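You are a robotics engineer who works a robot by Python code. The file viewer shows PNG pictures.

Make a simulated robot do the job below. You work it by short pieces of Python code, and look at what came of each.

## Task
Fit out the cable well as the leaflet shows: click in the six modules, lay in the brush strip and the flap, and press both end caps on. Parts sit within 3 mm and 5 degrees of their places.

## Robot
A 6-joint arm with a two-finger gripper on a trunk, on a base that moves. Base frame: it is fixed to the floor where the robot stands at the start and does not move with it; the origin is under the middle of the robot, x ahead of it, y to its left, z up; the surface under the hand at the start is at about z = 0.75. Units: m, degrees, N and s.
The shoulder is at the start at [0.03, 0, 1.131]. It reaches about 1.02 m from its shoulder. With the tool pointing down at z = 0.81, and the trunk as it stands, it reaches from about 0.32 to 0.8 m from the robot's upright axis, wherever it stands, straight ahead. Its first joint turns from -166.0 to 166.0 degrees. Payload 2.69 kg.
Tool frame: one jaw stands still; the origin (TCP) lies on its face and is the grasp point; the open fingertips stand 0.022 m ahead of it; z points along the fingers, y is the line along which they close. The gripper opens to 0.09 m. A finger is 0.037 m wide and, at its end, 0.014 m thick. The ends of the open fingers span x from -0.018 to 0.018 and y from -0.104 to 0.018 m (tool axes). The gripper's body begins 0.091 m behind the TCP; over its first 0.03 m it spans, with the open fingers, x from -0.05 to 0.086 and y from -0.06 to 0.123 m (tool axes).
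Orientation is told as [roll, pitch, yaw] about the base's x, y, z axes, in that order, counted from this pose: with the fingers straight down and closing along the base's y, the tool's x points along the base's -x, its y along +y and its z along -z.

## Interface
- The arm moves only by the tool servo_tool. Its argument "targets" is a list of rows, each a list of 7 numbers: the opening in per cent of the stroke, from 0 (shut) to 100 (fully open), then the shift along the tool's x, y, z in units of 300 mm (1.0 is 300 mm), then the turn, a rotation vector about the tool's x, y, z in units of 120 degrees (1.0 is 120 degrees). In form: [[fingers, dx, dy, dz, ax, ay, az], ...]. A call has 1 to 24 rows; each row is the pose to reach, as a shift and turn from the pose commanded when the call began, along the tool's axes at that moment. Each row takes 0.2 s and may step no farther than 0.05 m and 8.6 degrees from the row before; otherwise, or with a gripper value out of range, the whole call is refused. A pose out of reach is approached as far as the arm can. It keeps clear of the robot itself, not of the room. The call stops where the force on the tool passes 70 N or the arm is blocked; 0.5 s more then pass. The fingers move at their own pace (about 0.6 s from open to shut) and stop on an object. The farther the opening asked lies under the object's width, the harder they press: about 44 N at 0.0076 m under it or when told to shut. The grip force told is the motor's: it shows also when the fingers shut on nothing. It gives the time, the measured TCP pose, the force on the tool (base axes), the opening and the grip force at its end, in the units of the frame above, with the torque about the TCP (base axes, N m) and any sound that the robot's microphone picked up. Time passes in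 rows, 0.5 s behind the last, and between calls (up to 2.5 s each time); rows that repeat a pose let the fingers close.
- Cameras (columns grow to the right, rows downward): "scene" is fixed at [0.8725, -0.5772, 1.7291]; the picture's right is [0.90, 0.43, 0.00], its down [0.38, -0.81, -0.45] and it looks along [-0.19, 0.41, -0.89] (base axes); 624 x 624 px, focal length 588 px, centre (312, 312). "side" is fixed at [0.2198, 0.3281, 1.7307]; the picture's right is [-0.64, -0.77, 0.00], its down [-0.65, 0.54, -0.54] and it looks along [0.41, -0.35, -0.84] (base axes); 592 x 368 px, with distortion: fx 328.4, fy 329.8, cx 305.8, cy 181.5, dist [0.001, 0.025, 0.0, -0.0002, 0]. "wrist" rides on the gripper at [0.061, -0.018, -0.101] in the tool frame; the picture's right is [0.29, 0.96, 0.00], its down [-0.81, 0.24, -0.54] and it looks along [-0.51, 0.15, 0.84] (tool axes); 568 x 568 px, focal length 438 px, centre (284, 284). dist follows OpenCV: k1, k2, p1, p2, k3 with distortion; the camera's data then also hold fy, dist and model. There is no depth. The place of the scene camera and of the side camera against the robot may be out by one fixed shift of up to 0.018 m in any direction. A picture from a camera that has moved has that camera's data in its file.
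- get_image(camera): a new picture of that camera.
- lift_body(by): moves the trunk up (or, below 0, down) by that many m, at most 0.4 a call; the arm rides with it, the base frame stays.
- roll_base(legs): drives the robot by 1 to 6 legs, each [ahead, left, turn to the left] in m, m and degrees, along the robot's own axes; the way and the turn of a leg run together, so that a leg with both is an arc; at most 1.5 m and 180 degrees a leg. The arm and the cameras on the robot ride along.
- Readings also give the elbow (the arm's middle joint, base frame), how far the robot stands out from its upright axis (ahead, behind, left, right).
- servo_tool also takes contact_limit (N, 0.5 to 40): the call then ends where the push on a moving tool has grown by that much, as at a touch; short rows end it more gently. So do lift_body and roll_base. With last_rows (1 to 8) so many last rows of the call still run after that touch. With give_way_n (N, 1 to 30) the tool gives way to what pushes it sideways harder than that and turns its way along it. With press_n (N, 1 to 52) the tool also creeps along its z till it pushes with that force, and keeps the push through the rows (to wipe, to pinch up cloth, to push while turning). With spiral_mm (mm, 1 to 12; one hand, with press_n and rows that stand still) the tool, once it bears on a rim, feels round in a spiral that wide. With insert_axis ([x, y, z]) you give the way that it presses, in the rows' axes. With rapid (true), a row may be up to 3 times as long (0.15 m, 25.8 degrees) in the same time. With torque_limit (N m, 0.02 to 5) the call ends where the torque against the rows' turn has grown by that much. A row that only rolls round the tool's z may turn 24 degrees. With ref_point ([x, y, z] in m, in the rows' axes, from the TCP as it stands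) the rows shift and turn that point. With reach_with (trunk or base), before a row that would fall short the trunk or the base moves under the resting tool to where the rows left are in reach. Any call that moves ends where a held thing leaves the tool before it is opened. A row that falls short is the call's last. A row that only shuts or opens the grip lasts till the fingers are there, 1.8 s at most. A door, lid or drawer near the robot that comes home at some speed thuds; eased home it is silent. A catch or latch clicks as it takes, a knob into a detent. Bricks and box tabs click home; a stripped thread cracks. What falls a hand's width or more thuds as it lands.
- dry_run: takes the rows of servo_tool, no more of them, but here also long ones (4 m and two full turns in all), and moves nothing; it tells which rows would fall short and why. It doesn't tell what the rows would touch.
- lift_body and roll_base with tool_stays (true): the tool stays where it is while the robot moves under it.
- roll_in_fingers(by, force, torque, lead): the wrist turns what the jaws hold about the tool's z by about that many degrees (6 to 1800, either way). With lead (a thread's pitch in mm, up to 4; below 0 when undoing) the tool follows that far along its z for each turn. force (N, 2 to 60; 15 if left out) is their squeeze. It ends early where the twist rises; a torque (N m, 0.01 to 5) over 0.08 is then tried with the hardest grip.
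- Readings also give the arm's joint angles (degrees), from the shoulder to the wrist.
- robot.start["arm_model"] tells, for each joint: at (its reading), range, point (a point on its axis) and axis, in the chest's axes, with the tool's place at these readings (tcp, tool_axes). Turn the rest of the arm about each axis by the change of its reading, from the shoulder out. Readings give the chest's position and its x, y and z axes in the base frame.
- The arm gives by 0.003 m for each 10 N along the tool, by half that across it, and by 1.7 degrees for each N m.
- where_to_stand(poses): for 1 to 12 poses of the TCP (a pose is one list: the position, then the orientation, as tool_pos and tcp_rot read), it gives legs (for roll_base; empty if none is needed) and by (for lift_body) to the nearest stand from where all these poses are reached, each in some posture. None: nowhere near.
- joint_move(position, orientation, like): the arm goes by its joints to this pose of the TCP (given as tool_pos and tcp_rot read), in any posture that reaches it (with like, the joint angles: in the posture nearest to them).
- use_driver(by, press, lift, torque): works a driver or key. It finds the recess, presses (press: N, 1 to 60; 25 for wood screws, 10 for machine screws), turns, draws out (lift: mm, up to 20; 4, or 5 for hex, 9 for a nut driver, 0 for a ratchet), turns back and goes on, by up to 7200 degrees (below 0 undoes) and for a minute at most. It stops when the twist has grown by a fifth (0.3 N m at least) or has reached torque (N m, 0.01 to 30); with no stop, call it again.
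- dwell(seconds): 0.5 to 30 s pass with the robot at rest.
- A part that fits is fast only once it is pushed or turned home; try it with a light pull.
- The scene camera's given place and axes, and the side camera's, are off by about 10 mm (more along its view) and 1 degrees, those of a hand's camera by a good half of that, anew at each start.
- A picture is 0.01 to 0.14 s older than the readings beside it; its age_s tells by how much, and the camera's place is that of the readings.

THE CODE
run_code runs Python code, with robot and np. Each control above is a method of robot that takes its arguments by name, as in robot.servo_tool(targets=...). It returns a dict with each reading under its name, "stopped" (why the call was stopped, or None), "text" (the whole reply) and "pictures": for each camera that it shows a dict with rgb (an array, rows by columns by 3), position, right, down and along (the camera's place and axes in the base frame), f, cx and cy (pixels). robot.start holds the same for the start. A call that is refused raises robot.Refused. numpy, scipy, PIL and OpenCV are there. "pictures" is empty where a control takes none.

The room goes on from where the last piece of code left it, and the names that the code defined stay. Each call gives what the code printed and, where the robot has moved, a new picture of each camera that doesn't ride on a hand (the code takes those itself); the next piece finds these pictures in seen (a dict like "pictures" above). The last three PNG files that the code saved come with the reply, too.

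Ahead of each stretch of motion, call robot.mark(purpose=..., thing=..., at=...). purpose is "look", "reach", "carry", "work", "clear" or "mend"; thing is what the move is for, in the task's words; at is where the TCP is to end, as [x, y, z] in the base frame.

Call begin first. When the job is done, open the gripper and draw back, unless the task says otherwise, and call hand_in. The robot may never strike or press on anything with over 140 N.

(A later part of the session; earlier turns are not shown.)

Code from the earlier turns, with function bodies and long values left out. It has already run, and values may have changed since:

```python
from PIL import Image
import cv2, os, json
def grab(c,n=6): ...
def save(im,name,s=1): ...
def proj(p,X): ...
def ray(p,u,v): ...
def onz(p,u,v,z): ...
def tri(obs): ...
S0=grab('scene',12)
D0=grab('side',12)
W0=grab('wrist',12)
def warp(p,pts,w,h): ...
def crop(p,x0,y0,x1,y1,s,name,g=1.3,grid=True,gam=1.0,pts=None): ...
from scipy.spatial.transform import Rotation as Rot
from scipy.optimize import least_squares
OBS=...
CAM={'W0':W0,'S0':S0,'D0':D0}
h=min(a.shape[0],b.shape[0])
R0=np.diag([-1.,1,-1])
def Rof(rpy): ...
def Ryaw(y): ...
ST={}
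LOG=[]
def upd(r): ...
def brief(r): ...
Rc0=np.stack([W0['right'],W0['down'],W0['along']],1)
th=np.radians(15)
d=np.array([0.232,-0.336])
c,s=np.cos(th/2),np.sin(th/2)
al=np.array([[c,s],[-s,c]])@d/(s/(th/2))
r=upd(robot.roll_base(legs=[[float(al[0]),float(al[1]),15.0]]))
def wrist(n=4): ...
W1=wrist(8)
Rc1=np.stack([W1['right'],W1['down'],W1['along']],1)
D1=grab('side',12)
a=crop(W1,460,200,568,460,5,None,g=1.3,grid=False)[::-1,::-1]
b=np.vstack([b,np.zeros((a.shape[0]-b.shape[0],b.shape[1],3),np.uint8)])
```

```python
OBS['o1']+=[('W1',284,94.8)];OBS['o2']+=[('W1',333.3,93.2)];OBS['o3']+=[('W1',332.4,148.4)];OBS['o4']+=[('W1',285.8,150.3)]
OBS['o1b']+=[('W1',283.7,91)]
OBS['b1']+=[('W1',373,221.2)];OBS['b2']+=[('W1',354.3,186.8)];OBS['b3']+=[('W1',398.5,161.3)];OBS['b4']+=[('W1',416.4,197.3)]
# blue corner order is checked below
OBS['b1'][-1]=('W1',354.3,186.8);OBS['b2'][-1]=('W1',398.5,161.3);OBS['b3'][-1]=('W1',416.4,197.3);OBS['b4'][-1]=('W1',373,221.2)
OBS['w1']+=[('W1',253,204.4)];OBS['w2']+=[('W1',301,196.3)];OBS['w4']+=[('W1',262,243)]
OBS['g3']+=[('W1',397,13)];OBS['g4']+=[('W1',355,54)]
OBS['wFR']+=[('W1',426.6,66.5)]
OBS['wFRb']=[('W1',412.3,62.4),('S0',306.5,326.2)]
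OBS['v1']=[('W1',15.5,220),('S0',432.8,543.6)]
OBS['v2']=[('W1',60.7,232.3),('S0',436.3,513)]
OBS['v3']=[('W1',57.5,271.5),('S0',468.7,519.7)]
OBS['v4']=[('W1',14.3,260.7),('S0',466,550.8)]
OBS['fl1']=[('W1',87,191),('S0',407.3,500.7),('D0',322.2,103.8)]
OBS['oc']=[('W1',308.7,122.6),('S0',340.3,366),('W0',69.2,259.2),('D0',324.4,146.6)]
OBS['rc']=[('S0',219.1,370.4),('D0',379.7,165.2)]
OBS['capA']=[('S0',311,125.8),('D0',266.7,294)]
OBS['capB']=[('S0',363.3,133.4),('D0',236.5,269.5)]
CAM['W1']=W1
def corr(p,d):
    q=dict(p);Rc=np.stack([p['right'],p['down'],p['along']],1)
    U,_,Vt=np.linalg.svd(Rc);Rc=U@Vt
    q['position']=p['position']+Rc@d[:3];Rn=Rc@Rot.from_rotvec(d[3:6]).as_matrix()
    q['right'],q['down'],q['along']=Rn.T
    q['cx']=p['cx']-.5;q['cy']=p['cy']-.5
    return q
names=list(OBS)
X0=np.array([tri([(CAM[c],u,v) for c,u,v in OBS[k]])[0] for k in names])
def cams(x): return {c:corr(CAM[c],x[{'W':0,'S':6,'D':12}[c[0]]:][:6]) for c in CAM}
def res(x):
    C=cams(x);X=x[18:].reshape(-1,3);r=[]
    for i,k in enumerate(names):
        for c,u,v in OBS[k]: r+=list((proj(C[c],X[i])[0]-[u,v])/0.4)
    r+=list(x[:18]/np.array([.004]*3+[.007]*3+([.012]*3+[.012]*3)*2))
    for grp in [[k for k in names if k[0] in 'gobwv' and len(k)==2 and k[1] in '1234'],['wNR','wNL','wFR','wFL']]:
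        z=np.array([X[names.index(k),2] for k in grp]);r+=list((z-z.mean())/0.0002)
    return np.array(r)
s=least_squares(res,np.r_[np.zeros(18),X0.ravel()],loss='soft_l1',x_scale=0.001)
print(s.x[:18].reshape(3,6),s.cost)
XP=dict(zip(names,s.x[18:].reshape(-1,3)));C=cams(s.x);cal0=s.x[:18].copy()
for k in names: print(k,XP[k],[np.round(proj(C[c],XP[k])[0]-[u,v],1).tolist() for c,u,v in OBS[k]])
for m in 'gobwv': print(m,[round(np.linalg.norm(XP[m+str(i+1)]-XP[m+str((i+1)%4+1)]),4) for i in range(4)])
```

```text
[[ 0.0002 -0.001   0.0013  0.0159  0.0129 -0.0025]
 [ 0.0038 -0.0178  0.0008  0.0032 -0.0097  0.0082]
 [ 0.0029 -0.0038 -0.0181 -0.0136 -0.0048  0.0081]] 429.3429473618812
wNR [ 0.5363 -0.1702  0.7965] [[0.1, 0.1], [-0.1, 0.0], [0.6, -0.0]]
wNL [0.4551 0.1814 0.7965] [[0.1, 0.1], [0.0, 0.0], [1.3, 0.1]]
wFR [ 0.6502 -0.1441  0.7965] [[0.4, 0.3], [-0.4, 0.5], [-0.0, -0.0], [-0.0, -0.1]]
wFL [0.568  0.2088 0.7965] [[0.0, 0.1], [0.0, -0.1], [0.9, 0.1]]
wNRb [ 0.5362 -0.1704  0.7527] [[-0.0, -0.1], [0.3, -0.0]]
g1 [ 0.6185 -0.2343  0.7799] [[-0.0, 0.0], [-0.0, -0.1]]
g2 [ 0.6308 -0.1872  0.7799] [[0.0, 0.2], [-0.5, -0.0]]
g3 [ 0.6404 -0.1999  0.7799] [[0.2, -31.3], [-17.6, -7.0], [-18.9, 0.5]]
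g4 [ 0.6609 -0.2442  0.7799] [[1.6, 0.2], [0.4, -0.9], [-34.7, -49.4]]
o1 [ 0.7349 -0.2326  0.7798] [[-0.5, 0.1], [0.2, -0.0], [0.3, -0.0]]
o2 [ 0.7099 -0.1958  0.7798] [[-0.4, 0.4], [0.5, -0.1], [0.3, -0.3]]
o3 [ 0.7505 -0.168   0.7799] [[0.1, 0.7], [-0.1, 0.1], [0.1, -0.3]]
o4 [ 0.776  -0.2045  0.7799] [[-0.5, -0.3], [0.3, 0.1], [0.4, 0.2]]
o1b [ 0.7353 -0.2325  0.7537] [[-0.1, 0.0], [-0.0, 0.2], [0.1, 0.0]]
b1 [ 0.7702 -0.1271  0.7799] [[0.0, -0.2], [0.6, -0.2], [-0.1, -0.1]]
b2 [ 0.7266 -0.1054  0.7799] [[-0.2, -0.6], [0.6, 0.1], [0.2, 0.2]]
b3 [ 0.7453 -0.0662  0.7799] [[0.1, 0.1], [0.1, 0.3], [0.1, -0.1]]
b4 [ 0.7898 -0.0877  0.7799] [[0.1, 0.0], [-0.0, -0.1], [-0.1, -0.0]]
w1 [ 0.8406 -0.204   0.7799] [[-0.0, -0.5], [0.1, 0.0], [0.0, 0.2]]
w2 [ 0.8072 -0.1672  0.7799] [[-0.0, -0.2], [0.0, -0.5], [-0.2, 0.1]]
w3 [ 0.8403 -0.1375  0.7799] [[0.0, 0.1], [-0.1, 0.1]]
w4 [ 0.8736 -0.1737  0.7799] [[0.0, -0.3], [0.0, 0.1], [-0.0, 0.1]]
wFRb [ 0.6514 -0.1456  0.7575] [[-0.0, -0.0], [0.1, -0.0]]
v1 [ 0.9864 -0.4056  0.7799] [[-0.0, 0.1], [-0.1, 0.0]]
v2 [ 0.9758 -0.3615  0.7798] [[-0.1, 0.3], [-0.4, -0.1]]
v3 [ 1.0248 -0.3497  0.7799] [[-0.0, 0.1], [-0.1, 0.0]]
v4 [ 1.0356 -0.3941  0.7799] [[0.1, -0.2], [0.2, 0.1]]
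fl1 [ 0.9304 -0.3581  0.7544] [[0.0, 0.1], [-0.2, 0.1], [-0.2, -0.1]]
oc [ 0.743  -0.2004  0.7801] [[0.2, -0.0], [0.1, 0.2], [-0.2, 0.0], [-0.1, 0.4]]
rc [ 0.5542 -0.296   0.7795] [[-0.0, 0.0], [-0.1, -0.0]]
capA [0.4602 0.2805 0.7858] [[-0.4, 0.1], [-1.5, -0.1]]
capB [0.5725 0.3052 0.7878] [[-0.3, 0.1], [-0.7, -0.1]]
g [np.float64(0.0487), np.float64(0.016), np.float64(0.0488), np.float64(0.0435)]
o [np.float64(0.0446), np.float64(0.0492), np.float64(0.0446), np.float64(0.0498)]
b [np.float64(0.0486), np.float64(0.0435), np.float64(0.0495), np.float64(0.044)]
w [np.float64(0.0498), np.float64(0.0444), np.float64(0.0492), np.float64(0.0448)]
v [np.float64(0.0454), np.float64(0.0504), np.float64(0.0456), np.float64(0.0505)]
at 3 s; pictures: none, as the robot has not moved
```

```python
OBS['g3'][-1]=('W1',355,54);OBS['g4']=OBS['g4'][:2];OBS['g2']+=[('W1',397,13)]
s=least_squares(res,s.x,loss='soft_l1',x_scale=0.001)
print(s.x[:18].reshape(3,6),s.cost)
XP=dict(zip(names,s.x[18:].reshape(-1,3)));C=cams(s.x);cal0=s.x[:18].copy()
for k in ['wNR','wNL','wFR','wFL','wNRb','wFRb','g2','g3','o1b','oc','capA','capB']: print(k,XP[k],[np.round(proj(C[c],XP[k])[0]-[u,v],1).tolist() for c,u,v in OBS[k]])
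wc=np.mean([XP[k] for k in ['wNR','wNL','wFR','wFL']],0);ev=XP['wNL']+XP['wFL']-XP['wNR']-XP['wFR'];wy=np.arctan2(-ev[0],ev[1])
print('well',wc,np.degrees(wy))
Rw=Rot.from_euler('z',wy).as_matrix()
def loc(X): return np.round((Rw.T@(X-wc))*1000,1)
for k in ['wNR','wNL','wFR','wFL']: print(k,loc(XP[k]))
zt=wc[2]
for nm,u,v in [('blk1 in',142.7,84.7),('blk1 out',113,83),('blk2 a',114.6,99),('blk2 b',144.5,100.3),('blk2 c',146.5,125),('blk2 d',117,123.5),('blk3 a',122,160),('blk3 b',149.3,161.3),('blk3 c',151.5,184.5),('blk3 d',124.3,183),('blk4 a',125.3,191.7),('blk4 b',152.6,192.7),('notch back',127.7,85),('notch back',137.6,185),('pocket',123,124.3),('pocket',141.5,126.3),('pocket',143.6,160),('pocket',127,159.3),('wall in',143,78),('wall out',142.6,73),('wall far in',153.3,200.8),
 ('L blk1',496,113),('L blk2',491,127.7),('L blk2',485,150.3),('L blk3',473.3,184.3),('L blk3',467.3,206.5),('L blk4',465,214),('L notch',509.3,115.3),('L notch',479.3,208)]:
    print(nm,loc(onz(C['W0'],u,v,zt)))
for nm,o in [('ledge',[('W0',154.5,117),('D0',345,188)]),('ledgeL',[('W0',477,141),('S0',302,169.5)]),('ledgeL2',[('W0',462,194.5),('S0',326.7,173)]),('grid a',[('W0',215.3,109.5),('S0',272.3,278.3)]),('grid b',[('W0',215,166),('S0',299.3,283)]),('gridL',[('W0',466,129.5),('S0',300,179.5)])]:
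    X,e=tri([(C[c],u,v) for c,u,v in o]);print(nm,loc(X),e)
```

```text
[[ 0.0003 -0.0006  0.0016  0.0207  0.0123 -0.0032]
 [ 0.0009 -0.0148  0.0006  0.005  -0.0083  0.007 ]
 [ 0.0032 -0.0033 -0.0188 -0.0141 -0.0039  0.0074]] 32.57517058423593
wNR [ 0.5351 -0.1713  0.7952] [[0.0, 0.1], [-0.1, -0.1], [0.6, -0.1]]
wNL [0.4535 0.1811 0.7952] [[0.0, 0.1], [0.1, -0.0], [1.2, 0.1]]
wFR [ 0.6489 -0.1449  0.7952] [[0.4, 0.1], [-0.4, 0.3], [-0.0, -0.0], [-0.1, -0.1]]
wFL [0.5665 0.2083 0.7952] [[0.0, 0.1], [0.0, -0.1], [0.9, 0.0]]
wNRb [ 0.5349 -0.1716  0.751 ] [[-0.0, -0.1], [0.2, -0.0]]
wFRb [ 0.6497 -0.1458  0.7537] [[-0.0, -0.0], [0.0, -0.0]]
g2 [ 0.6301 -0.188   0.778 ] [[0.4, 0.5], [-0.2, -0.0], [-0.2, -0.4]]
g3 [ 0.6732 -0.1993  0.778 ] [[0.1, 0.2], [0.0, -0.5], [-0.2, -0.2]]
o1b [ 0.7341 -0.2336  0.752 ] [[-0.1, -0.0], [-0.1, 0.1], [0.1, 0.1]]
oc [ 0.7419 -0.2013  0.7785] [[0.1, 0.0], [0.1, 0.1], [-0.2, -0.0], [-0.1, 0.4]]
capA [0.4586 0.2802 0.7847] [[-0.4, 0.1], [-1.4, -0.1]]
capB [0.571  0.3051 0.7869] [[-0.3, 0.1], [-0.8, -0.1]]
well [0.551  0.0183 0.7952] 13.085434828478942
wNR [ -58.4 -181.1   -0. ]
wNL [-58.1 180.6  -0. ]
wFR [  58.4 -181.1    0. ]
wFL [ 58.1 181.6  -0. ]
blk1 in [ -49.5 -155.7    0. ]
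blk1 out [ -49.  -180.8    0. ]
blk2 a [ -36.2 -181.1    0. ]
blk2 b [ -37.  -155.3    0. ]
blk2 c [ -16.3 -155.4    0. ]
blk2 d [ -15.7 -181.5    0. ]
blk3 a [  17.  -180.9    0. ]
blk3 b [  16.4 -155.6    0. ]
blk3 c [  38.8 -155.4    0. ]
blk3 d [  39.1 -181.3    0. ]
blk4 a [  47.8 -181.3    0. ]
blk4 b [  47.  -155.1    0. ]
notch back [ -48.3 -168.5    0. ]
notch back [  40.2 -168.8    0. ]
pocket [ -15.4 -176.3    0. ]
pocket [ -14.8 -159.9    0. ]
pocket [  15.6 -160.8    0. ]
pocket [  16.  -176.2    0. ]
wall in [ -54.8 -155.     0. ]
wall out [ -58.6 -154.9    0. ]
wall far in [  55.2 -155.     0. ]
L blk1 [-48.8 155.3   0. ]
L blk2 [-36.2 154.9   0. ]
L blk2 [-15.9 155.8   0. ]
L blk3 [ 16.7 154.6   0. ]
L blk3 [ 39.5 155.4   0. ]
L blk4 [ 47.5 155.4   0. ]
L notch [-47.8 167.9   0. ]
L notch [ 40.2 167.9   0. ]
ledge [ -23.1 -149.5   -6.9] [array([-0.2, -1. ]), array([-0.2, -0.1])]
ledgeL [-22.1 148.8  -5.3] [array([0.5, 0.6]), array([-0.3,  0.2])]
ledgeL2 [ 29.7 149.5  -4.9] [array([0.5, 0.5]), array([-0.2,  0.3])]
grid a [-26.9 -98.2 -36.5] [array([0.2, 0.4]), array([-0.2,  0.1])]
grid b [ 26.9 -98.8 -34.4] [array([0., 0.]), array([-0.,  0.])]
gridL [-26.5 148.1 -36.1] [array([-0., -0.]), array([ 0., -0.])]
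at 3 s; pictures: none, as the robot has not moved
```

```python
from scipy.spatial.transform import Slerp
MP=np.array([0.0610,-0.0178,-0.1010]);MR=np.array([[0.2884,-0.8073,-0.5149],[0.9575,0.2431,0.1551],[0,-0.5377,0.8431]])
U,_,Vt=np.linalg.svd(MR);MR=U@Vt
def toolpose(p):
    Rc=np.stack([p['right'],p['down'],p['along']],1);U,_,Vt=np.linalg.svd(Rc);Rt=U@Vt@MR.T
    return p['position']-Rt@MP,Rt
def now():
    p=robot.get_image(camera='wrist')['pictures']['wrist'];return toolpose(p)
def pct(w): return float(np.clip(w/0.09*100,0,100))
def plan(wps,vs=0.045,as_=8.2,blend=0.04,ramp=2.0,start=None,nmin=2):
    """wps: list of (pos,R or None,g or None); returns rows and poses; corners are rounded"""
    p0,Rs=start if start is not None else now()
    Ps=[p0];Rv=[np.zeros(3)];G=[ST['g']]
    for p,R,g in wps:
        Ps.append(np.array(p,float))
        if R is None: Rv.append(Rv[-1])
        else:
            v=Rot.from_matrix(Rs.T@R).as_rotvec();Rv.append(v)
        G.append(G[-1] if g is None else g)
    Q=np.hstack([np.array(Ps),np.array(Rv),np.array(G)[:,None]])
    pts=[Q[0]]
    for i in range(1,len(Q)-1):
        l0=np.linalg.norm(Q[i,:3]-Q[i-1,:3])+1e-9;l1=np.linalg.norm(Q[i+1,:3]-Q[i,:3])+1e-9
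        a=Q[i]+(Q[i-1]-Q[i])*min(blend/l0,0.5);b=Q[i]+(Q[i+1]-Q[i])*min(blend/l1,0.5)
        for t in np.linspace(0,1,15): pts.append((1-t)**2*a+2*t*(1-t)*Q[i]+t*t*b)
    pts.append(Q[-1]);pts=np.array(pts)
    d=np.diff(pts,axis=0);c=np.maximum(np.linalg.norm(d[:,:3],axis=1)/vs,np.degrees(np.linalg.norm(d[:,3:6],axis=1))/as_)+1e-9
    sc=np.r_[0,np.cumsum(c)];T=sc[-1]
    n=max(nmin,int(np.ceil(T)))
    while True:
        k=np.arange(n)+.5;w=np.minimum(1,np.minimum(k+.3,n-k)/ramp);w=w/w.sum()*T
        if w.max()<=1.0001: break
        n+=1
    ss=np.cumsum(w);q=np.stack([np.interp(ss,sc,pts[:,j]) for j in range(7)],1);q[-1]=Q[-1]
    rows=[[float(x[6])]+(Rs.T@(x[:3]-p0)/0.3).tolist()+(np.degrees(x[3:6])/120).tolist() for x in q]
    return rows,q
def go(wps,extra=None,dry=False,**kw):
    pk={k:kw.pop(k) for k in list(kw) if k in('vs','as_','blend','ramp','nmin')}
    rows,q=plan(wps,**pk)
    for g in (extra or []): rows.append([float(g)]+rows[-1][1:])
    if dry: print(len(rows),robot.dry_run(targets=rows[:24])['text']);return
    assert len(rows)<=24,len(rows)
    r=upd(robot.servo_tool(targets=rows,**kw));ST['g']=rows[-1][0];brief(r);return r
def yv(psi): return np.array([-np.sin(np.radians(psi)),np.cos(np.radians(psi)),0])
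def xv(psi): return np.array([-np.cos(np.radians(psi)),-np.sin(np.radians(psi)),0])
Z=np.array([0,0,1.])
def wrist(n=6):
    p=grab('wrist',n);p['tp'],p['tR']=toolpose(p);p['w']=ST['w'];return p
for p in (W0,W1): p['tp'],p['tR']=toolpose(p)
psi=124.4;h=np.array([0.7419,-0.2013,0.86])+0.029*yv(psi)
go([(h,Ryaw(psi),pct(0.068))],dry=True)
robot.mark(purpose='reach',thing='orange module',at=h.tolist())
r=go([(h,Ryaw(psi),pct(0.068))])
W2=wrist(8);print(h,W2['tp'],ST['R'].T@(W2['position']-ST['p']));save(W2['rgb']*1.2,'a.png',2)
```

```text
16 every row is in reach
t 7.1 p [0.7153, -0.2171, 0.861] rot [-0.1, 0.0, 124.2] F [-0.4, 0.1, 0.7] T [-0.01, -0.01, 0.05] w 0.0686 0.1 | stop: None ["joints allow a turn about the tool's z of: [280.0, -60.0]"]
[ 0.718  -0.2177  0.86  ] [ 0.7176 -0.2184  0.8603] [ 0.0632 -0.0194 -0.1004]
at 7 s; pictures: scene, side, a.png
```

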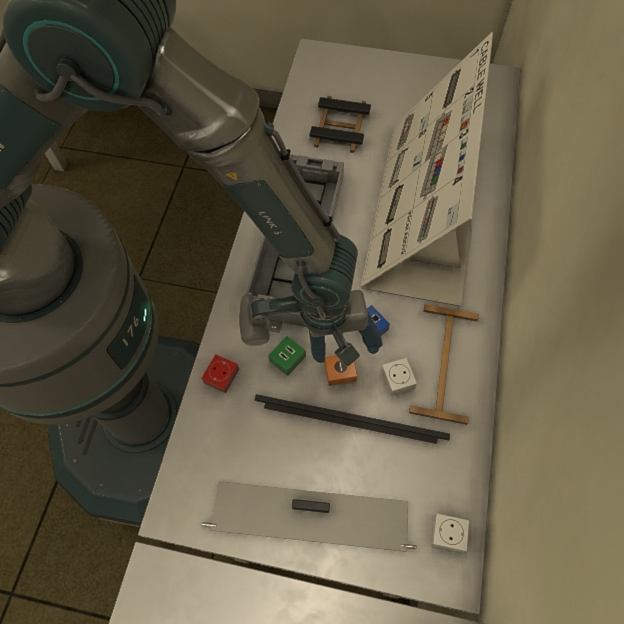

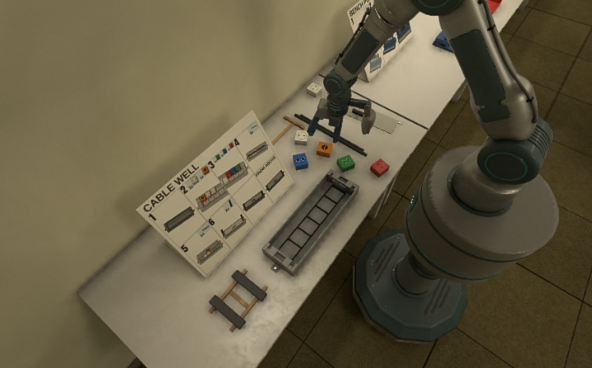

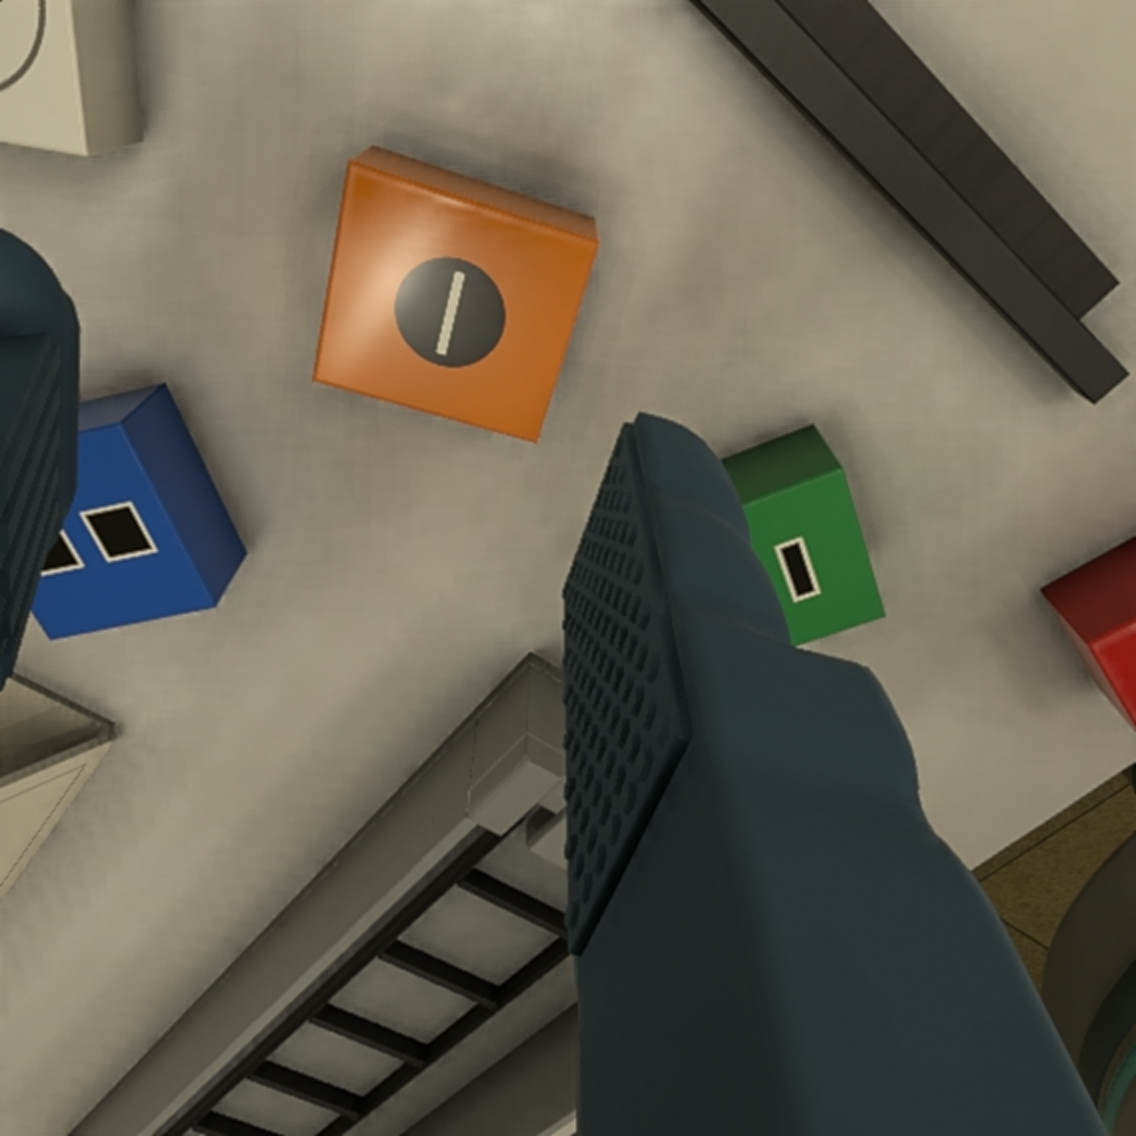

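```python
r=robot.get_image(camera='wrist');print({k:v for k,v in r.items() if k!='pictures'})
print(toolpose(r['pictures']['wrist'])[0],r['pictures']['wrist']['position'],W2['position'])
print(LOG[-1]['text'])
am=robot.start['arm_model']
def fk(q,cp,ca):
    T=np.eye(4)
    for i in range(7):
        ax=np.array(am['axis'][i]);
        if np.linalg.norm(ax)<.5: continue
        pt=np.array(am['point'][i]);Rm=Rot.from_rotvec(ax/np.linalg.norm(ax)*np.radians(q[i]-am['at'][i])).as_matrix()
        A=np.eye(4);A[:3,:3]=Rm;A[:3,3]=pt-Rm@pt;T=T@A
    p=T[:3,:3]@am['tcp']+T[:3,3]
    return np.array(cp)+np.array(ca).T@p
for l in LOG: print(fk(l['joint angles'],l['chest position'],l['chest axes']),l['tool_pos'])
print([p['tp'] for p in (W0,W1,W2)])
```

```text
{'stopped': None, 'text': 'taken', 'taken': ''}
[ 0.7176 -0.2184  0.8603] [ 0.7667 -0.2586  0.9614] [ 0.7667 -0.2586  0.9614]
time_s: 7.1
tool_pos: [0.7153, -0.2171, 0.861]
tcp_rot: [-0.1, 0.0, 124.2]
wrist_force: [-0.4, 0.1, 0.7]
torque: [-0.01, -0.01, 0.05]
grip_width: 0.0686
gripper_force: 0.1
joint angles: [0.6, 37.8, 0.0, 118.4, 0.1, 23.7, -110.0]
elbow: [0.5324, -0.2659, 1.4265]
joints allow a turn about the tool's z of: [280.0, -60.0]
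trunk travel left (down, up): [-0.2, 0.34]
robot x, y, heading: [0.2298, -0.3407, 14.9]
stands out: [0.588, 0.27, 0.27, 0.27]
chest position: [0.2351, -0.3417, 1.1316]
chest axes: [[0.9663, 0.2572, -0.0031], [-0.2572, 0.9663, 0.0], [0.003, 0.0008, 1.0]]
[ 0.5128 -0.0291  1.1082] [0.5171, -0.0303, 1.1073]
[ 0.7339 -0.238   1.1086] [0.7373, -0.2373, 1.107]
[ 0.714  -0.2188  0.8636] [0.7153, -0.2171, 0.861]
[array([ 0.517 , -0.0302,  1.1062]), array([ 0.7399, -0.2368,  1.1071]), array([ 0.7176, -0.2184,  0.8603])]
at 7 s; pictures: none, as the robot has not moved
```

```python
from scipy.ndimage import map_coordinates, gaussian_filter
TH={};PR={}
def par(n,v,s,m=None): TH[n]=float(v);PR[n]=(float(v if m is None else m),s)
for c,o,sg in (('W',0,[.004]*3+[.012]*3),('S',6,[.012]*3+[.015]*3),('D',12,[.012]*3+[.015]*3)):
    for i in range(6): par(f'{c}c{i}',cal0[o+i],sg[i],0)
par('zt',0.7515,.005)
par('ma',.0225,.001);par('mb',.025,.001);par('mh',.026,.002)
def addobj(n,kind,x,y,yaw):
    OBJ[n]=kind;par(n+'.x',x,.02);par(n+'.y',y,.02);par(n+'.a',np.radians(yaw),.2)
OBJ={}
def modfrom(n,pts):
    pts=np.array(pts);c=pts.mean(0);e1=pts[1]-pts[0]+pts[2]-pts[3];e2=pts[2]-pts[1]+pts[3]-pts[0]
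    e=e1 if np.linalg.norm(e1)>np.linalg.norm(e2) else e2
    a=(np.degrees(np.arctan2(e[1],e[0]))-90)%180;addobj(n,'mod',c[0],c[1],a);print(n,c,a,np.linalg.norm(e1)/2,np.linalg.norm(e2)/2)
for n,k in (('orange','o'),('green','g'),('blue','b'),('white1','w'),('white2','v')): modfrom(n,[XP[k+str(i)] for i in (1,2,3,4)])
modfrom('red',[onz(C['S0'],u,v,.778) for u,v in [(215.2,353.4),(237.3,363.5),(223.3,387.5),(200.8,377.4)]])
addobj('well','well',wc[0],wc[1],np.degrees(wy))
for n,v,s_ in [('L',.181,.002),('Wd',.058,.002),('H',.044,.003),('Hw',.044,.003),('Li',.155,.002),('Wi',.055,.002),('hf',.004,.003),('hr',.009,.003),('pitch',.049,.001),('rt',.0015,.001),('gx',.0255,.001),('gt',.003,.001),
  ('n0',-.049,.002),('n1',-.036,.002),('pk',.016,.002),('f0',.039,.002),('f1',.047,.002),('nb',.168,.002),('ny',.150,.002),('lx0',-.023,.003),('lx1',.030,.003),('lh',.039,.003),('nh',.036,.004),('fh',.038,.004),('bh',.043,.002),('p0',.160,.002),('p1',.176,.002),('ph',.034,.005)]: par(n,v,s_)
def g_mod(t): return [([-t['ma'],t['ma'],-t['mb'],t['mb'],0,t['mh']],'all')]
def g_well(t):
    B=[];L,Wd,H,Li,Wi=t['L'],t['Wd'],t['H'],t['Li'],t['Wi']
    B.append(([-Wd,Wd,-L,L,0,t['hf']],'none'))
    for sg in (-1,1):
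        def yy(a,b): return sorted([sg*a,sg*b])
        B.append((yy(Wi,Wd)+[-Li,Li,0,t['Hw']],'top'))
        for x0,x1 in ((-Wd,t['n0']),(t['n1'],-t['pk']),(t['pk'],t['f0']),(t['f1'],Wd)): B.append(([x0,x1]+yy(Li,L)+[0,H],'top'))
        for x0,x1,hh in ((t['n0'],t['n1'],t['nh']),(t['f0'],t['f1'],t['fh'])):
            B.append(([x0,x1]+yy(t['nb'],L)+[0,t['bh']],'topy'));B.append(([x0,x1]+yy(Li,t['nb'])+[0,hh],'topin'))
        B.append(([-t['pk'],t['pk']]+yy(Li,t['p0'])+[0,t['bh']],'topy'));B.append(([-t['pk'],t['pk']]+yy(t['p1'],L)+[0,t['bh']],'topy'))
        B.append(([-t['pk'],t['pk']]+yy(t['p0'],t['p1'])+[0,t['ph']],'none'))
        B.append(([t['lx0'],t['lx1']]+yy(t['ny'],Li)+[0,t['lh']],'top'))
        e=3*t['pitch']+t['rt']
        B.append((yy(t['gx'],t['gx']+t['gt'])+[-e,e,t['hf'],t['hr']],'sil'))
    for k in range(-3,4): B.append(([-t['gx'],t['gx'],k*t['pitch']-t['rt'],k*t['pitch']+t['rt'],t['hf'],t['hr']],'sil' if abs(k)<3 else 'none'))
    return B
GEO={'mod':g_mod,'well':g_well}
def opose(n,t):
    if n+'.rx' in t:
        R=Rot.from_euler('z',t[n+'.a']).as_matrix()@Rot.from_rotvec([t[n+'.rx'],t[n+'.ry'],0]).as_matrix()
    else:
        c,s=np.cos(t[n+'.a']),np.sin(t[n+'.a']);R=np.array([[c,-s,0],[s,c,0],[0,0,1]])
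    return np.array([t[n+'.x'],t[n+'.y'],t['zt']+t.get(n+'.z',0)]),R
# edges of a box: (axis, side of next axis, side of the one after)
EDG=[(a,i,j) for a in range(3) for i in (0,1) for j in (0,1)]
EI=np.zeros((12,2,3),int)
for e,(a,i,j) in enumerate(EDG):
    for k in (0,1): EI[e,k,a]=2*a+k;EI[e,k,(a+1)%3]=2*((a+1)%3)+i;EI[e,k,(a+2)%3]=2*((a+2)%3)+j
VW={}
def addview(n,p,objs,mask=None,sp=.0008,sr=.0015):
    im=p['rgb'].astype(np.float32)
    VW[n]=dict(p=p,objs=list(objs),mask=mask,im=np.stack([gaussian_filter(np.sqrt(np.maximum(im[...,c],0))*16,.6) for c in range(3)]))
    if n[0]=='W':
        for i in range(6): par(f'{n}.d{i}',0,sp if i<3 else sr)
def cam(n,t=None):
    t=t or TH;p=VW[n]['p'];q=corr(p,np.array([t[f'{n[0]}c{i}'] for i in range(6)]))
    if n[0]=='W':
        d=np.array([t[f'{n}.d{i}'] for i in range(6)]);Rd=Rot.from_rotvec(d[3:]).as_matrix()
        q['position']=p['tp']+d[:3]+Rd@(q['position']-p['tp'])
        for k in ('right','down','along'): q[k]=Rd@q[k]
    return q
def vtool(n,t=None):
    t=t or TH;p=VW[n]['p'];d=np.array([t[f'{n}.d{i}'] for i in range(6)])
    return p['tp']+d[:3],Rot.from_rotvec(d[3:]).as_matrix()@p['tR']
def fmask(extra=()):
    m=np.zeros((568,568),np.uint8)
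    cv2.fillPoly(m,[np.int32([[310,208],[319,203],[345,212],[365,235],[377,262],[378,280],[392,300],[398,320],[437,330],[458,365],[463,405],[490,440],[556,568],[286,568],[282,470],[279,295]])],1)
    for e in extra: cv2.fillPoly(m,[np.int32(e)],1)
    return cv2.dilate(m,np.ones((7,7),np.uint8))
def hidden(X,cpos,objs,t):
    hid=np.zeros(len(X),bool)
    for o in objs:
        p0,R=opose(o,t);O=R.T@(cpos-p0);D=(X-p0)@R-O;Ln=np.linalg.norm(D,axis=1)
        B=np.array([b for b,f in GEO[OBJ[o]](t)]);lo=B[:,0::2]+1e-4;hi=B[:,1::2]-1e-4
        inv=1/np.where(abs(D)<1e-12,1e-12,D)
        t1=(lo[None]-O)*inv[:,None];t2=(hi[None]-O)*inv[:,None]
        tn=np.minimum(t1,t2).max(2);tf=np.maximum(t1,t2).min(2)
        hid|=((tn<tf)&(tn<1)&(tf>0)).any(1)
    return hid
def samples(n,t,step=3.):
    V=VW[n];q=cam(n,t);out=[];Hh,Ww=V['im'].shape[1:]
    for o in V['objs']:
        p0,R=opose(o,t);O=R.T@(q['position']-p0);S=[]
        for bi,(b,f) in enumerate(GEO[OBJ[o]](t)):
            if f=='none': continue
            b=np.array(b)
            for e,(a,i,j) in enumerate(EDG):
                a1,a2=(a+1)%3,(a+2)%3
                f1=(O[a1]>b[2*a1+1]) if i else (O[a1]<b[2*a1]);f2=(O[a2]>b[2*a2+1]) if j else (O[a2]<b[2*a2])
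                if not(f1 or f2): continue
                if f=='sil' and f1 and f2: continue
                top=a!=2 and EI[e,0,2]==5
                if f.startswith('top') and not top: continue
                if f in('topy','topin') and a!=0: continue
                A=b[EI[e,0]];Bq=b[EI[e,1]]
                if f=='topin' and abs(A[1])>min(abs(b[2]),abs(b[3]))+1e-6: continue
                Wp=np.array([A,Bq])@R.T+p0
                if ((Wp-q['position'])@q['along']).min()<0.02: continue
                uv=proj(q,Wp);l=np.linalg.norm(uv[1]-uv[0])
                if l<5: continue
                m=min(60,max(1,int((l-4)/step)));ts=(2.5+(np.arange(m)+.5)*(l-5)/m)/l
                for tt in ts: S.append((bi,e,tt))
        if not S: continue
        S=np.array(S);bi=S[:,0].astype(int);e=S[:,1].astype(int);tt=S[:,2]
        X,Dn=spts(o,t,bi,e,tt);uv=proj(q,X);d=proj(q,X+Dn*1e-3)-uv;d/=np.linalg.norm(d,axis=1)[:,None]
        ok=(uv[:,0]>4)&(uv[:,0]<Ww-5)&(uv[:,1]>4)&(uv[:,1]<Hh-5)
        if V['mask'] is not None: ok&=V['mask'][np.clip(uv[:,1].astype(int),0,Hh-1),np.clip(uv[:,0].astype(int),0,Ww-1)]==0
        ok&=~hidden(X,q['position'],V['objs']+V.get('occ',[]),t)
        if ok.sum(): out.append(dict(v=n,o=o,bi=bi[ok],e=e[ok],t=tt[ok],uv=uv[ok],n=np.stack([-d[ok,1],d[ok,0]],1)))
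    return out
def spts(o,t,bi,e,tt,cache=None):
    k=OBJ[o]
    if cache is not None and k in cache: B=cache[k]
    else:
        B=np.array([b for b,f in GEO[k](t)])
        if cache is not None: cache[k]=B
    A=B[bi[:,None],EI[e,0]];Bq=B[bi[:,None],EI[e,1]];p0,R=opose(o,t)
    return (A+(Bq-A)*tt[:,None])@R.T+p0,(Bq-A)@R.T
def measure(s,rng,thr=2.5):
    im=VW[s['v']]['im'];ds=np.arange(-rng-1,rng+1.01,.25);tg=np.stack([s['n'][:,1],-s['n'][:,0]],1)
    pr=0
    for k in (-1,0,1):
        P=s['uv'][:,None]+ds[None,:,None]*s['n'][:,None]+k*tg[:,None]
        pr=pr+np.stack([map_coordinates(im[c],[P[...,1],P[...,0]],order=1,mode='nearest') for c in range(3)],-1)/3
    g=np.linalg.norm(pr[:,4:]-pr[:,:-4],axis=2)/np.sqrt(3);dd=ds[2:-2]
    pk=(g[:,1:-1]>=g[:,:-2])&(g[:,1:-1]>g[:,2:])&(g[:,1:-1]>thr)
    sc=np.where(pk,np.sqrt(g[:,1:-1])*np.exp(-.5*(dd[1:-1]/(rng*.6))**2),0);j=sc.argmax(1)+1;ok=sc.max(1)>0;i=np.arange(len(j))
    jj=np.clip(j[:,None]+np.arange(-3,4),0,g.shape[1]-1);gw=np.maximum(g[i[:,None],jj]-.6*g[i,j][:,None],0)+1e-9
    off=(gw*dd[jj]).sum(1)/gw.sum(1)
    r={k:(v[ok] if isinstance(v,np.ndarray) else v) for k,v in s.items()}
    r['m']=r['uv']+r['n']*off[ok,None];r['w']=np.clip(g[i,j][ok]/12,.25,1)
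    return r
def fit(views,free,rngs=(4,2.5,1.5),sig=1.0,verb=True):
    free=[k for k in TH if (free(k) if callable(free) else k in free)]
    for rng in rngs:
        M=[measure(s,rng) for n in views for s in samples(n,TH)];M=[m for m in M if len(m['t'])]
        mu=np.array([PR[k][0] for k in free]);sg=np.array([PR[k][1] for k in free])
        def rs(x):
            t=dict(TH);t.update(zip(free,x));cs={n:cam(n,t) for n in views};ch={}
            return np.concatenate([((proj(cs[m['v']],spts(m['o'],t,m['bi'],m['e'],m['t'],ch)[0])-m['m'])*m['n']).sum(1) for m in M])
        x=np.array([TH[k] for k in free]);w0=np.concatenate([m['w'] for m in M])/sig
        r=rs(x);J=np.stack([(rs(x+np.eye(len(x))[i]*1e-5)-r)/1e-5 for i in range(len(x))],1);dx=np.zeros(len(x))
        for it in range(8):
            rr=r+J@dx;w=w0/np.sqrt(1+(rr/(rng*(.6 if it<2 else .25)))**2)
            A=(J*w[:,None]).T@(J*w[:,None])+np.diag(1/sg**2);dx=np.linalg.solve(A,-(J*w[:,None]).T@(r*w)-(x-mu)/sg**2)
        TH.update(zip(free,(x+dx).tolist()));r=r+J@dx
    sd=dict(zip(free,np.sqrt(np.diag(np.linalg.inv(A)))))
    if verb:
        i=0;o={}
        for m in M: o.setdefault(m['v'],[]).append(r[i:i+len(m['t'])]);i+=len(m['t'])
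        print({k:(len(np.concatenate(v)),round(float(np.median(abs(np.concatenate(v)))),2)) for k,v in o.items()})
    return sd
def show(n,name,box=None,s=2,g=1.2,gam=.9):
    p=VW[n]['p'];box=box or (0,0,p['rgb'].shape[1],p['rgb'].shape[0])
    im=crop(p,*box,s,None,g=g,gam=gam,grid=s>2)
    for m in samples(n,TH,step=2.):
        for u,v in m['uv']: cv2.circle(im,(int(((u-box[0]+.5)*s-.5)*16),int(((v-box[1]+.5)*s-.5)*16)),12,(255,0,255),-1,cv2.LINE_AA,4)
    if name: Image.fromarray(im).save(name)
    return im
MODS=['orange','white1','white2','red','blue','green']
addview('W0',W0,MODS+['well'],fmask());addview('W1',W1,MODS+['well'],fmask())
addview('W2',W2,MODS+['well'],fmask([[[0,110],[30,130],[42,160],[42,250],[10,345],[0,350]]]))
addview('S0',S0,MODS+['well']);m=np.zeros((368,592),np.uint8);addview('D1',D1,MODS+['well'])
show('W2','a.png')
```

```text
orange [ 0.7418 -0.2012  0.7779] 124.40357567179612 0.04470059944626383 0.04960920570585373
green [ 0.6453 -0.2175  0.778 ] 165.113512662664 0.04944888802874508 0.0443464919535431
blue [ 0.7569 -0.0973  0.778 ] 63.925845926474636 0.049145610351859145 0.04380058585887564
white1 [ 0.8395 -0.1714  0.778 ] 42.38400341350848 0.04959046894264126 0.04464874576044585
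white2 [ 1.0052 -0.379   0.778 ] 103.46337379027752 0.04563303023408306 0.05047854996901041
red [ 0.5533 -0.2972  0.778 ] 179.26561320488005 0.044566131845609404 0.049595192783439226
at 7 s; pictures: a.png
```

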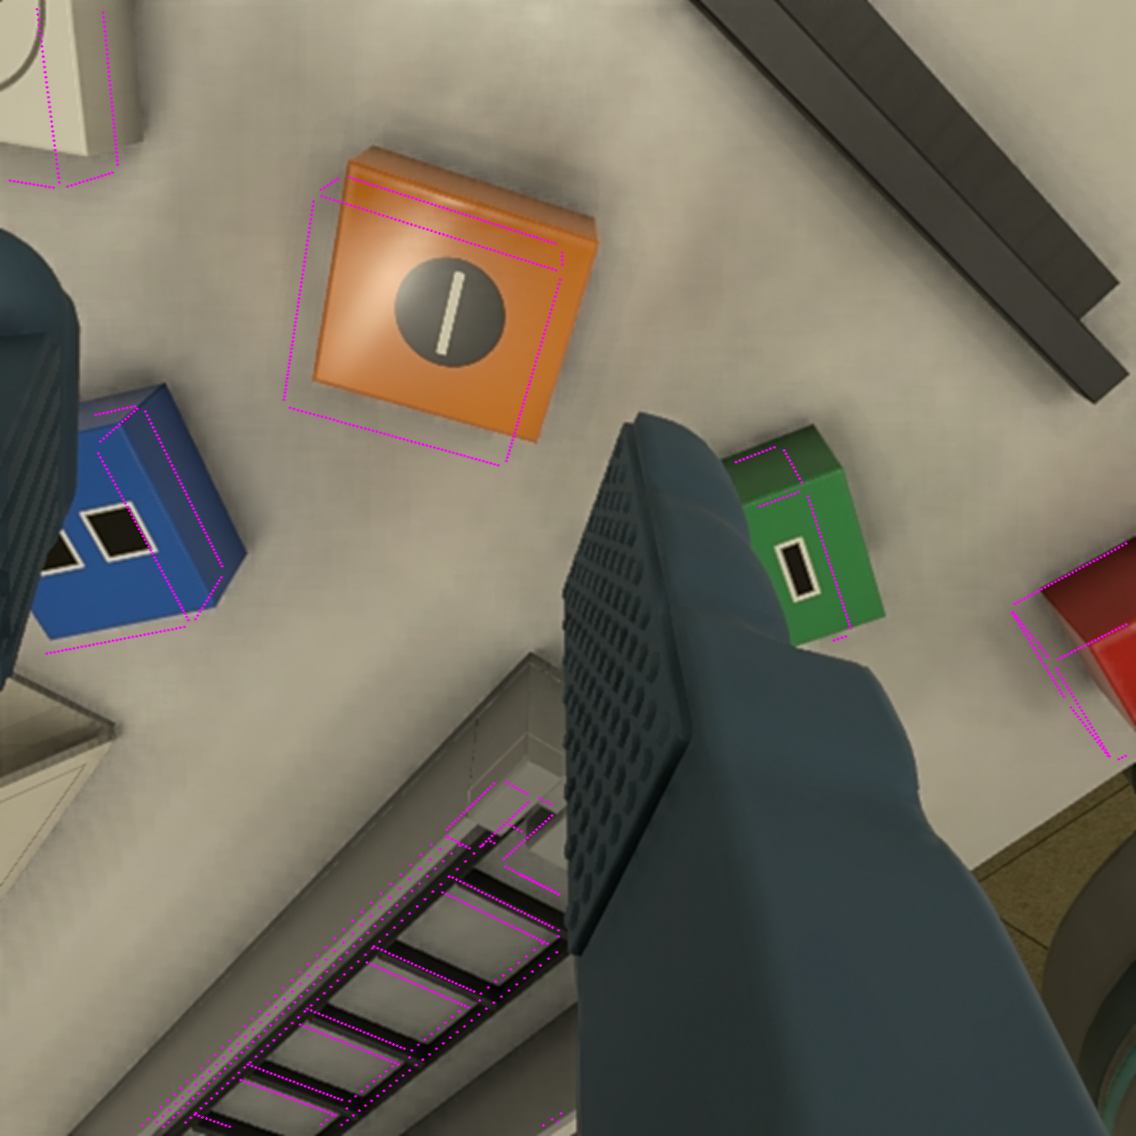

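```python
CAM['W2']=W2
for k,(u,v) in dict(o4=(349,162),o1=(598,242),o2=(537,442),o3=(313,379),b1=(122,423),b2=(215,606),b3=(50,638),g1=(842,467),g2=(885,616),w2=(85,155),wFRb=(531,653),oc=(450,311)).items(): OBS[k].append(('W2',u/2-.25,v/2-.25))
s=least_squares(res,s.x,loss='soft_l1',x_scale=0.001)
print(s.x[:18].reshape(3,6),s.cost)
XP=dict(zip(names,s.x[18:].reshape(-1,3)));C=cams(s.x);cal0=s.x[:18].copy()
for k in ['wNR','wFRb','g2','o1','o3','b3','w2','o1b','oc']: print(k,XP[k],[np.round(proj(C[c],XP[k])[0]-[u,v],1).tolist() for c,u,v in OBS[k]])
for c,o in (('W',0),('S',6),('D',12)):
    for i in range(6): TH[f'{c}c{i}']=cal0[o+i]
for n,k in (('orange','o'),('green','g'),('blue','b'),('white1','w'),('white2','v')): modfrom(n,[XP[k+str(i)] for i in (1,2,3,4)])
ztop=XP['o1'][2];TH['zt']=ztop-.026
modfrom('red',[onz(C['S0'],u,v,ztop) for u,v in [(215.2,353.4),(237.3,363.5),(223.3,387.5),(200.8,377.4)]])
wc=np.mean([XP[k] for k in ['wNR','wNL','wFR','wFL']],0);ev=XP['wNL']+XP['wFL']-XP['wNR']-XP['wFR'];wy=np.arctan2(-ev[0],ev[1])
addobj('well','well',wc[0],wc[1],np.degrees(wy));print(wc)
import time;t0=time.time()
sd=fit(list(VW),lambda k:True,rngs=(4,3,2,1.5));print(time.time()-t0)
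def pp(sd,f=lambda k:True): print(', '.join(f"{k}={TH[k]*1000:.1f}({sd[k]*1000:.1f})" if not k.endswith('.a') else f"{k}={np.degrees(TH[k]):.2f}" for k in sd if f(k)))
pp(sd)
show('W2','a.png');show('W0','b.png',(90,50,550,250),4)
```

```text
[[-0.0075 -0.0005  0.0019  0.0192  0.0193 -0.0052]
 [ 0.0015 -0.0063 -0.0015  0.008  -0.0079  0.0015]
 [ 0.0047 -0.0068 -0.017  -0.0143 -0.0043  0.0025]] 544.7190638918778
wNR [ 0.5383 -0.1762  0.7942] [[-0.0, 0.1], [-0.2, -0.2], [0.6, -0.1]]
wFRb [ 0.6525 -0.1496  0.7513] [[-0.1, -0.1], [-0.2, 0.0], [-0.2, 0.0]]
g2 [ 0.6336 -0.1932  0.7765] [[-0.4, 0.2], [-0.4, 0.3], [-1.3, -0.5], [-91.9, 28.4]]
o1 [ 0.7376 -0.2374  0.7765] [[-0.3, -0.1], [0.2, -0.2], [0.4, 0.2], [0.1, -0.0]]
o3 [ 0.7531 -0.1723  0.7766] [[0.5, 0.8], [0.0, -0.0], [0.1, 0.0], [0.2, -0.1]]
b3 [ 0.7472 -0.0699  0.7767] [[0.7, 0.0], [0.2, 0.1], [-0.0, 0.0], [0.2, -0.1]]
w2 [ 0.81   -0.1709  0.7766] [[0.5, 0.1], [0.2, -0.7], [0.1, 0.5], [0.3, -0.2]]
o1b [ 0.7379 -0.2374  0.7504] [[-0.1, -0.1], [-0.2, 0.1], [0.1, 0.2]]
oc [ 0.7457 -0.2051  0.7768] [[0.0, 0.2], [0.1, 0.1], [-0.1, 0.0], [-0.1, 0.4], [0.1, 0.0]]
orange [ 0.7453 -0.2048  0.7766] 124.71945649825864 0.04472317456133907 0.04998089075582491
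green [ 0.654  -0.222   0.7765] 177.25903588843215 0.04740136489197731 0.034430305675507256
blue [ 0.7598 -0.1008  0.7766] 64.04569458025833 0.049655267952852515 0.04464353238323301
white1 [ 0.8432 -0.1746  0.7766] 42.40054423101978 0.04977288220386491 0.044502654670769866
white2 [ 1.0098 -0.3818  0.7766] 103.76120586824116 0.04560892912295237 0.05052251931202773
red [ 0.5574 -0.3021  0.7765] 179.61059551016763 0.044555511998103856 0.04966021526536876
[0.5533 0.0141 0.7943]
{'W0': (1305, 0.16), 'W1': (581, 0.19), 'W2': (939, 0.12), 'S0': (722, 0.12), 'D1': (368, 0.29)}
1.7341697216033936
Wc0=-6.4(0.9), Wc1=-0.1(1.7), Wc2=1.4(2.5), Wc3=18.7(1.3), Wc4=15.6(2.3), Wc5=-2.9(3.3), Sc0=5.5(4.2), Sc1=-8.3(2.7), Sc2=-0.1(3.5), Sc3=7.0(2.2), Sc4=-11.6(3.8), Sc5=6.7(3.7), Dc0=1.3(6.7), Dc1=8.7(6.0), Dc2=-6.3(4.6), Dc3=-0.6(5.1), Dc4=-0.2(6.0), Dc5=-2.2(4.7), zt=752.7(3.1), ma=22.5(0.1), mb=25.0(0.1), mh=26.0(0.2), orange.x=745.2(0.7), orange.y=-205.3(0.7), orange.a=124.49, green.x=648.5(0.7), green.y=-221.6(0.7), green.a=164.88, blue.x=759.9(0.7), blue.y=-101.7(0.7), blue.a=64.20, white1.x=842.7(0.7), white1.y=-175.4(0.8), white1.a=42.24, white2.x=1008.1(1.4), white2.y=-382.3(1.5), white2.a=103.34, red.x=557.1(1.0), red.y=-301.3(0.9), red.a=179.95, well.x=554.3(0.9), well.y=13.5(0.9), well.a=13.13, L=181.3(0.4), Wd=59.0(0.2), H=43.9(0.3), Hw=43.9(0.3), Li=155.1(0.4), Wi=55.1(0.2), hf=5.1(0.3), hr=10.5(0.3), pitch=49.1(0.1), rt=1.5(0.1), gx=25.4(0.1), gt=3.1(0.1), n0=-49.7(0.3), n1=-36.7(0.3), pk=16.4(0.2), f0=38.5(0.2), f1=47.4(0.2), nb=168.9(0.5), ny=150.2(0.4), lx0=-22.1(0.7), lx1=30.1(1.0), lh=34.9(0.5), nh=34.0(1.2), fh=37.0(1.6), bh=42.4(0.4), p0=160.7(0.4), p1=176.6(0.5), ph=34.0(5.0), W0.d0=0.4(0.7), W0.d1=-0.1(0.7), W0.d2=-0.0(0.6), W0.d3=-0.3(1.2), W0.d4=0.5(1.2), W0.d5=0.3(1.0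), W1.d0=-0.4(0.7), W1.d1=-0.2(0.7), W1.d2=0.0(0.6), W1.d3=-0.0(1.3), W1.d4=0.7(1.3), W1.d5=0.9(1.0), W2.d0=0.0(0.8), W2.d1=0.2(0.8), W2.d2=-0.0(0.6), W2.d3=0.4(1.2), W2.d4=0.7(1.3), W2.d5=-1.0(0.9)
at 7 s; pictures: a.png, b.png
```

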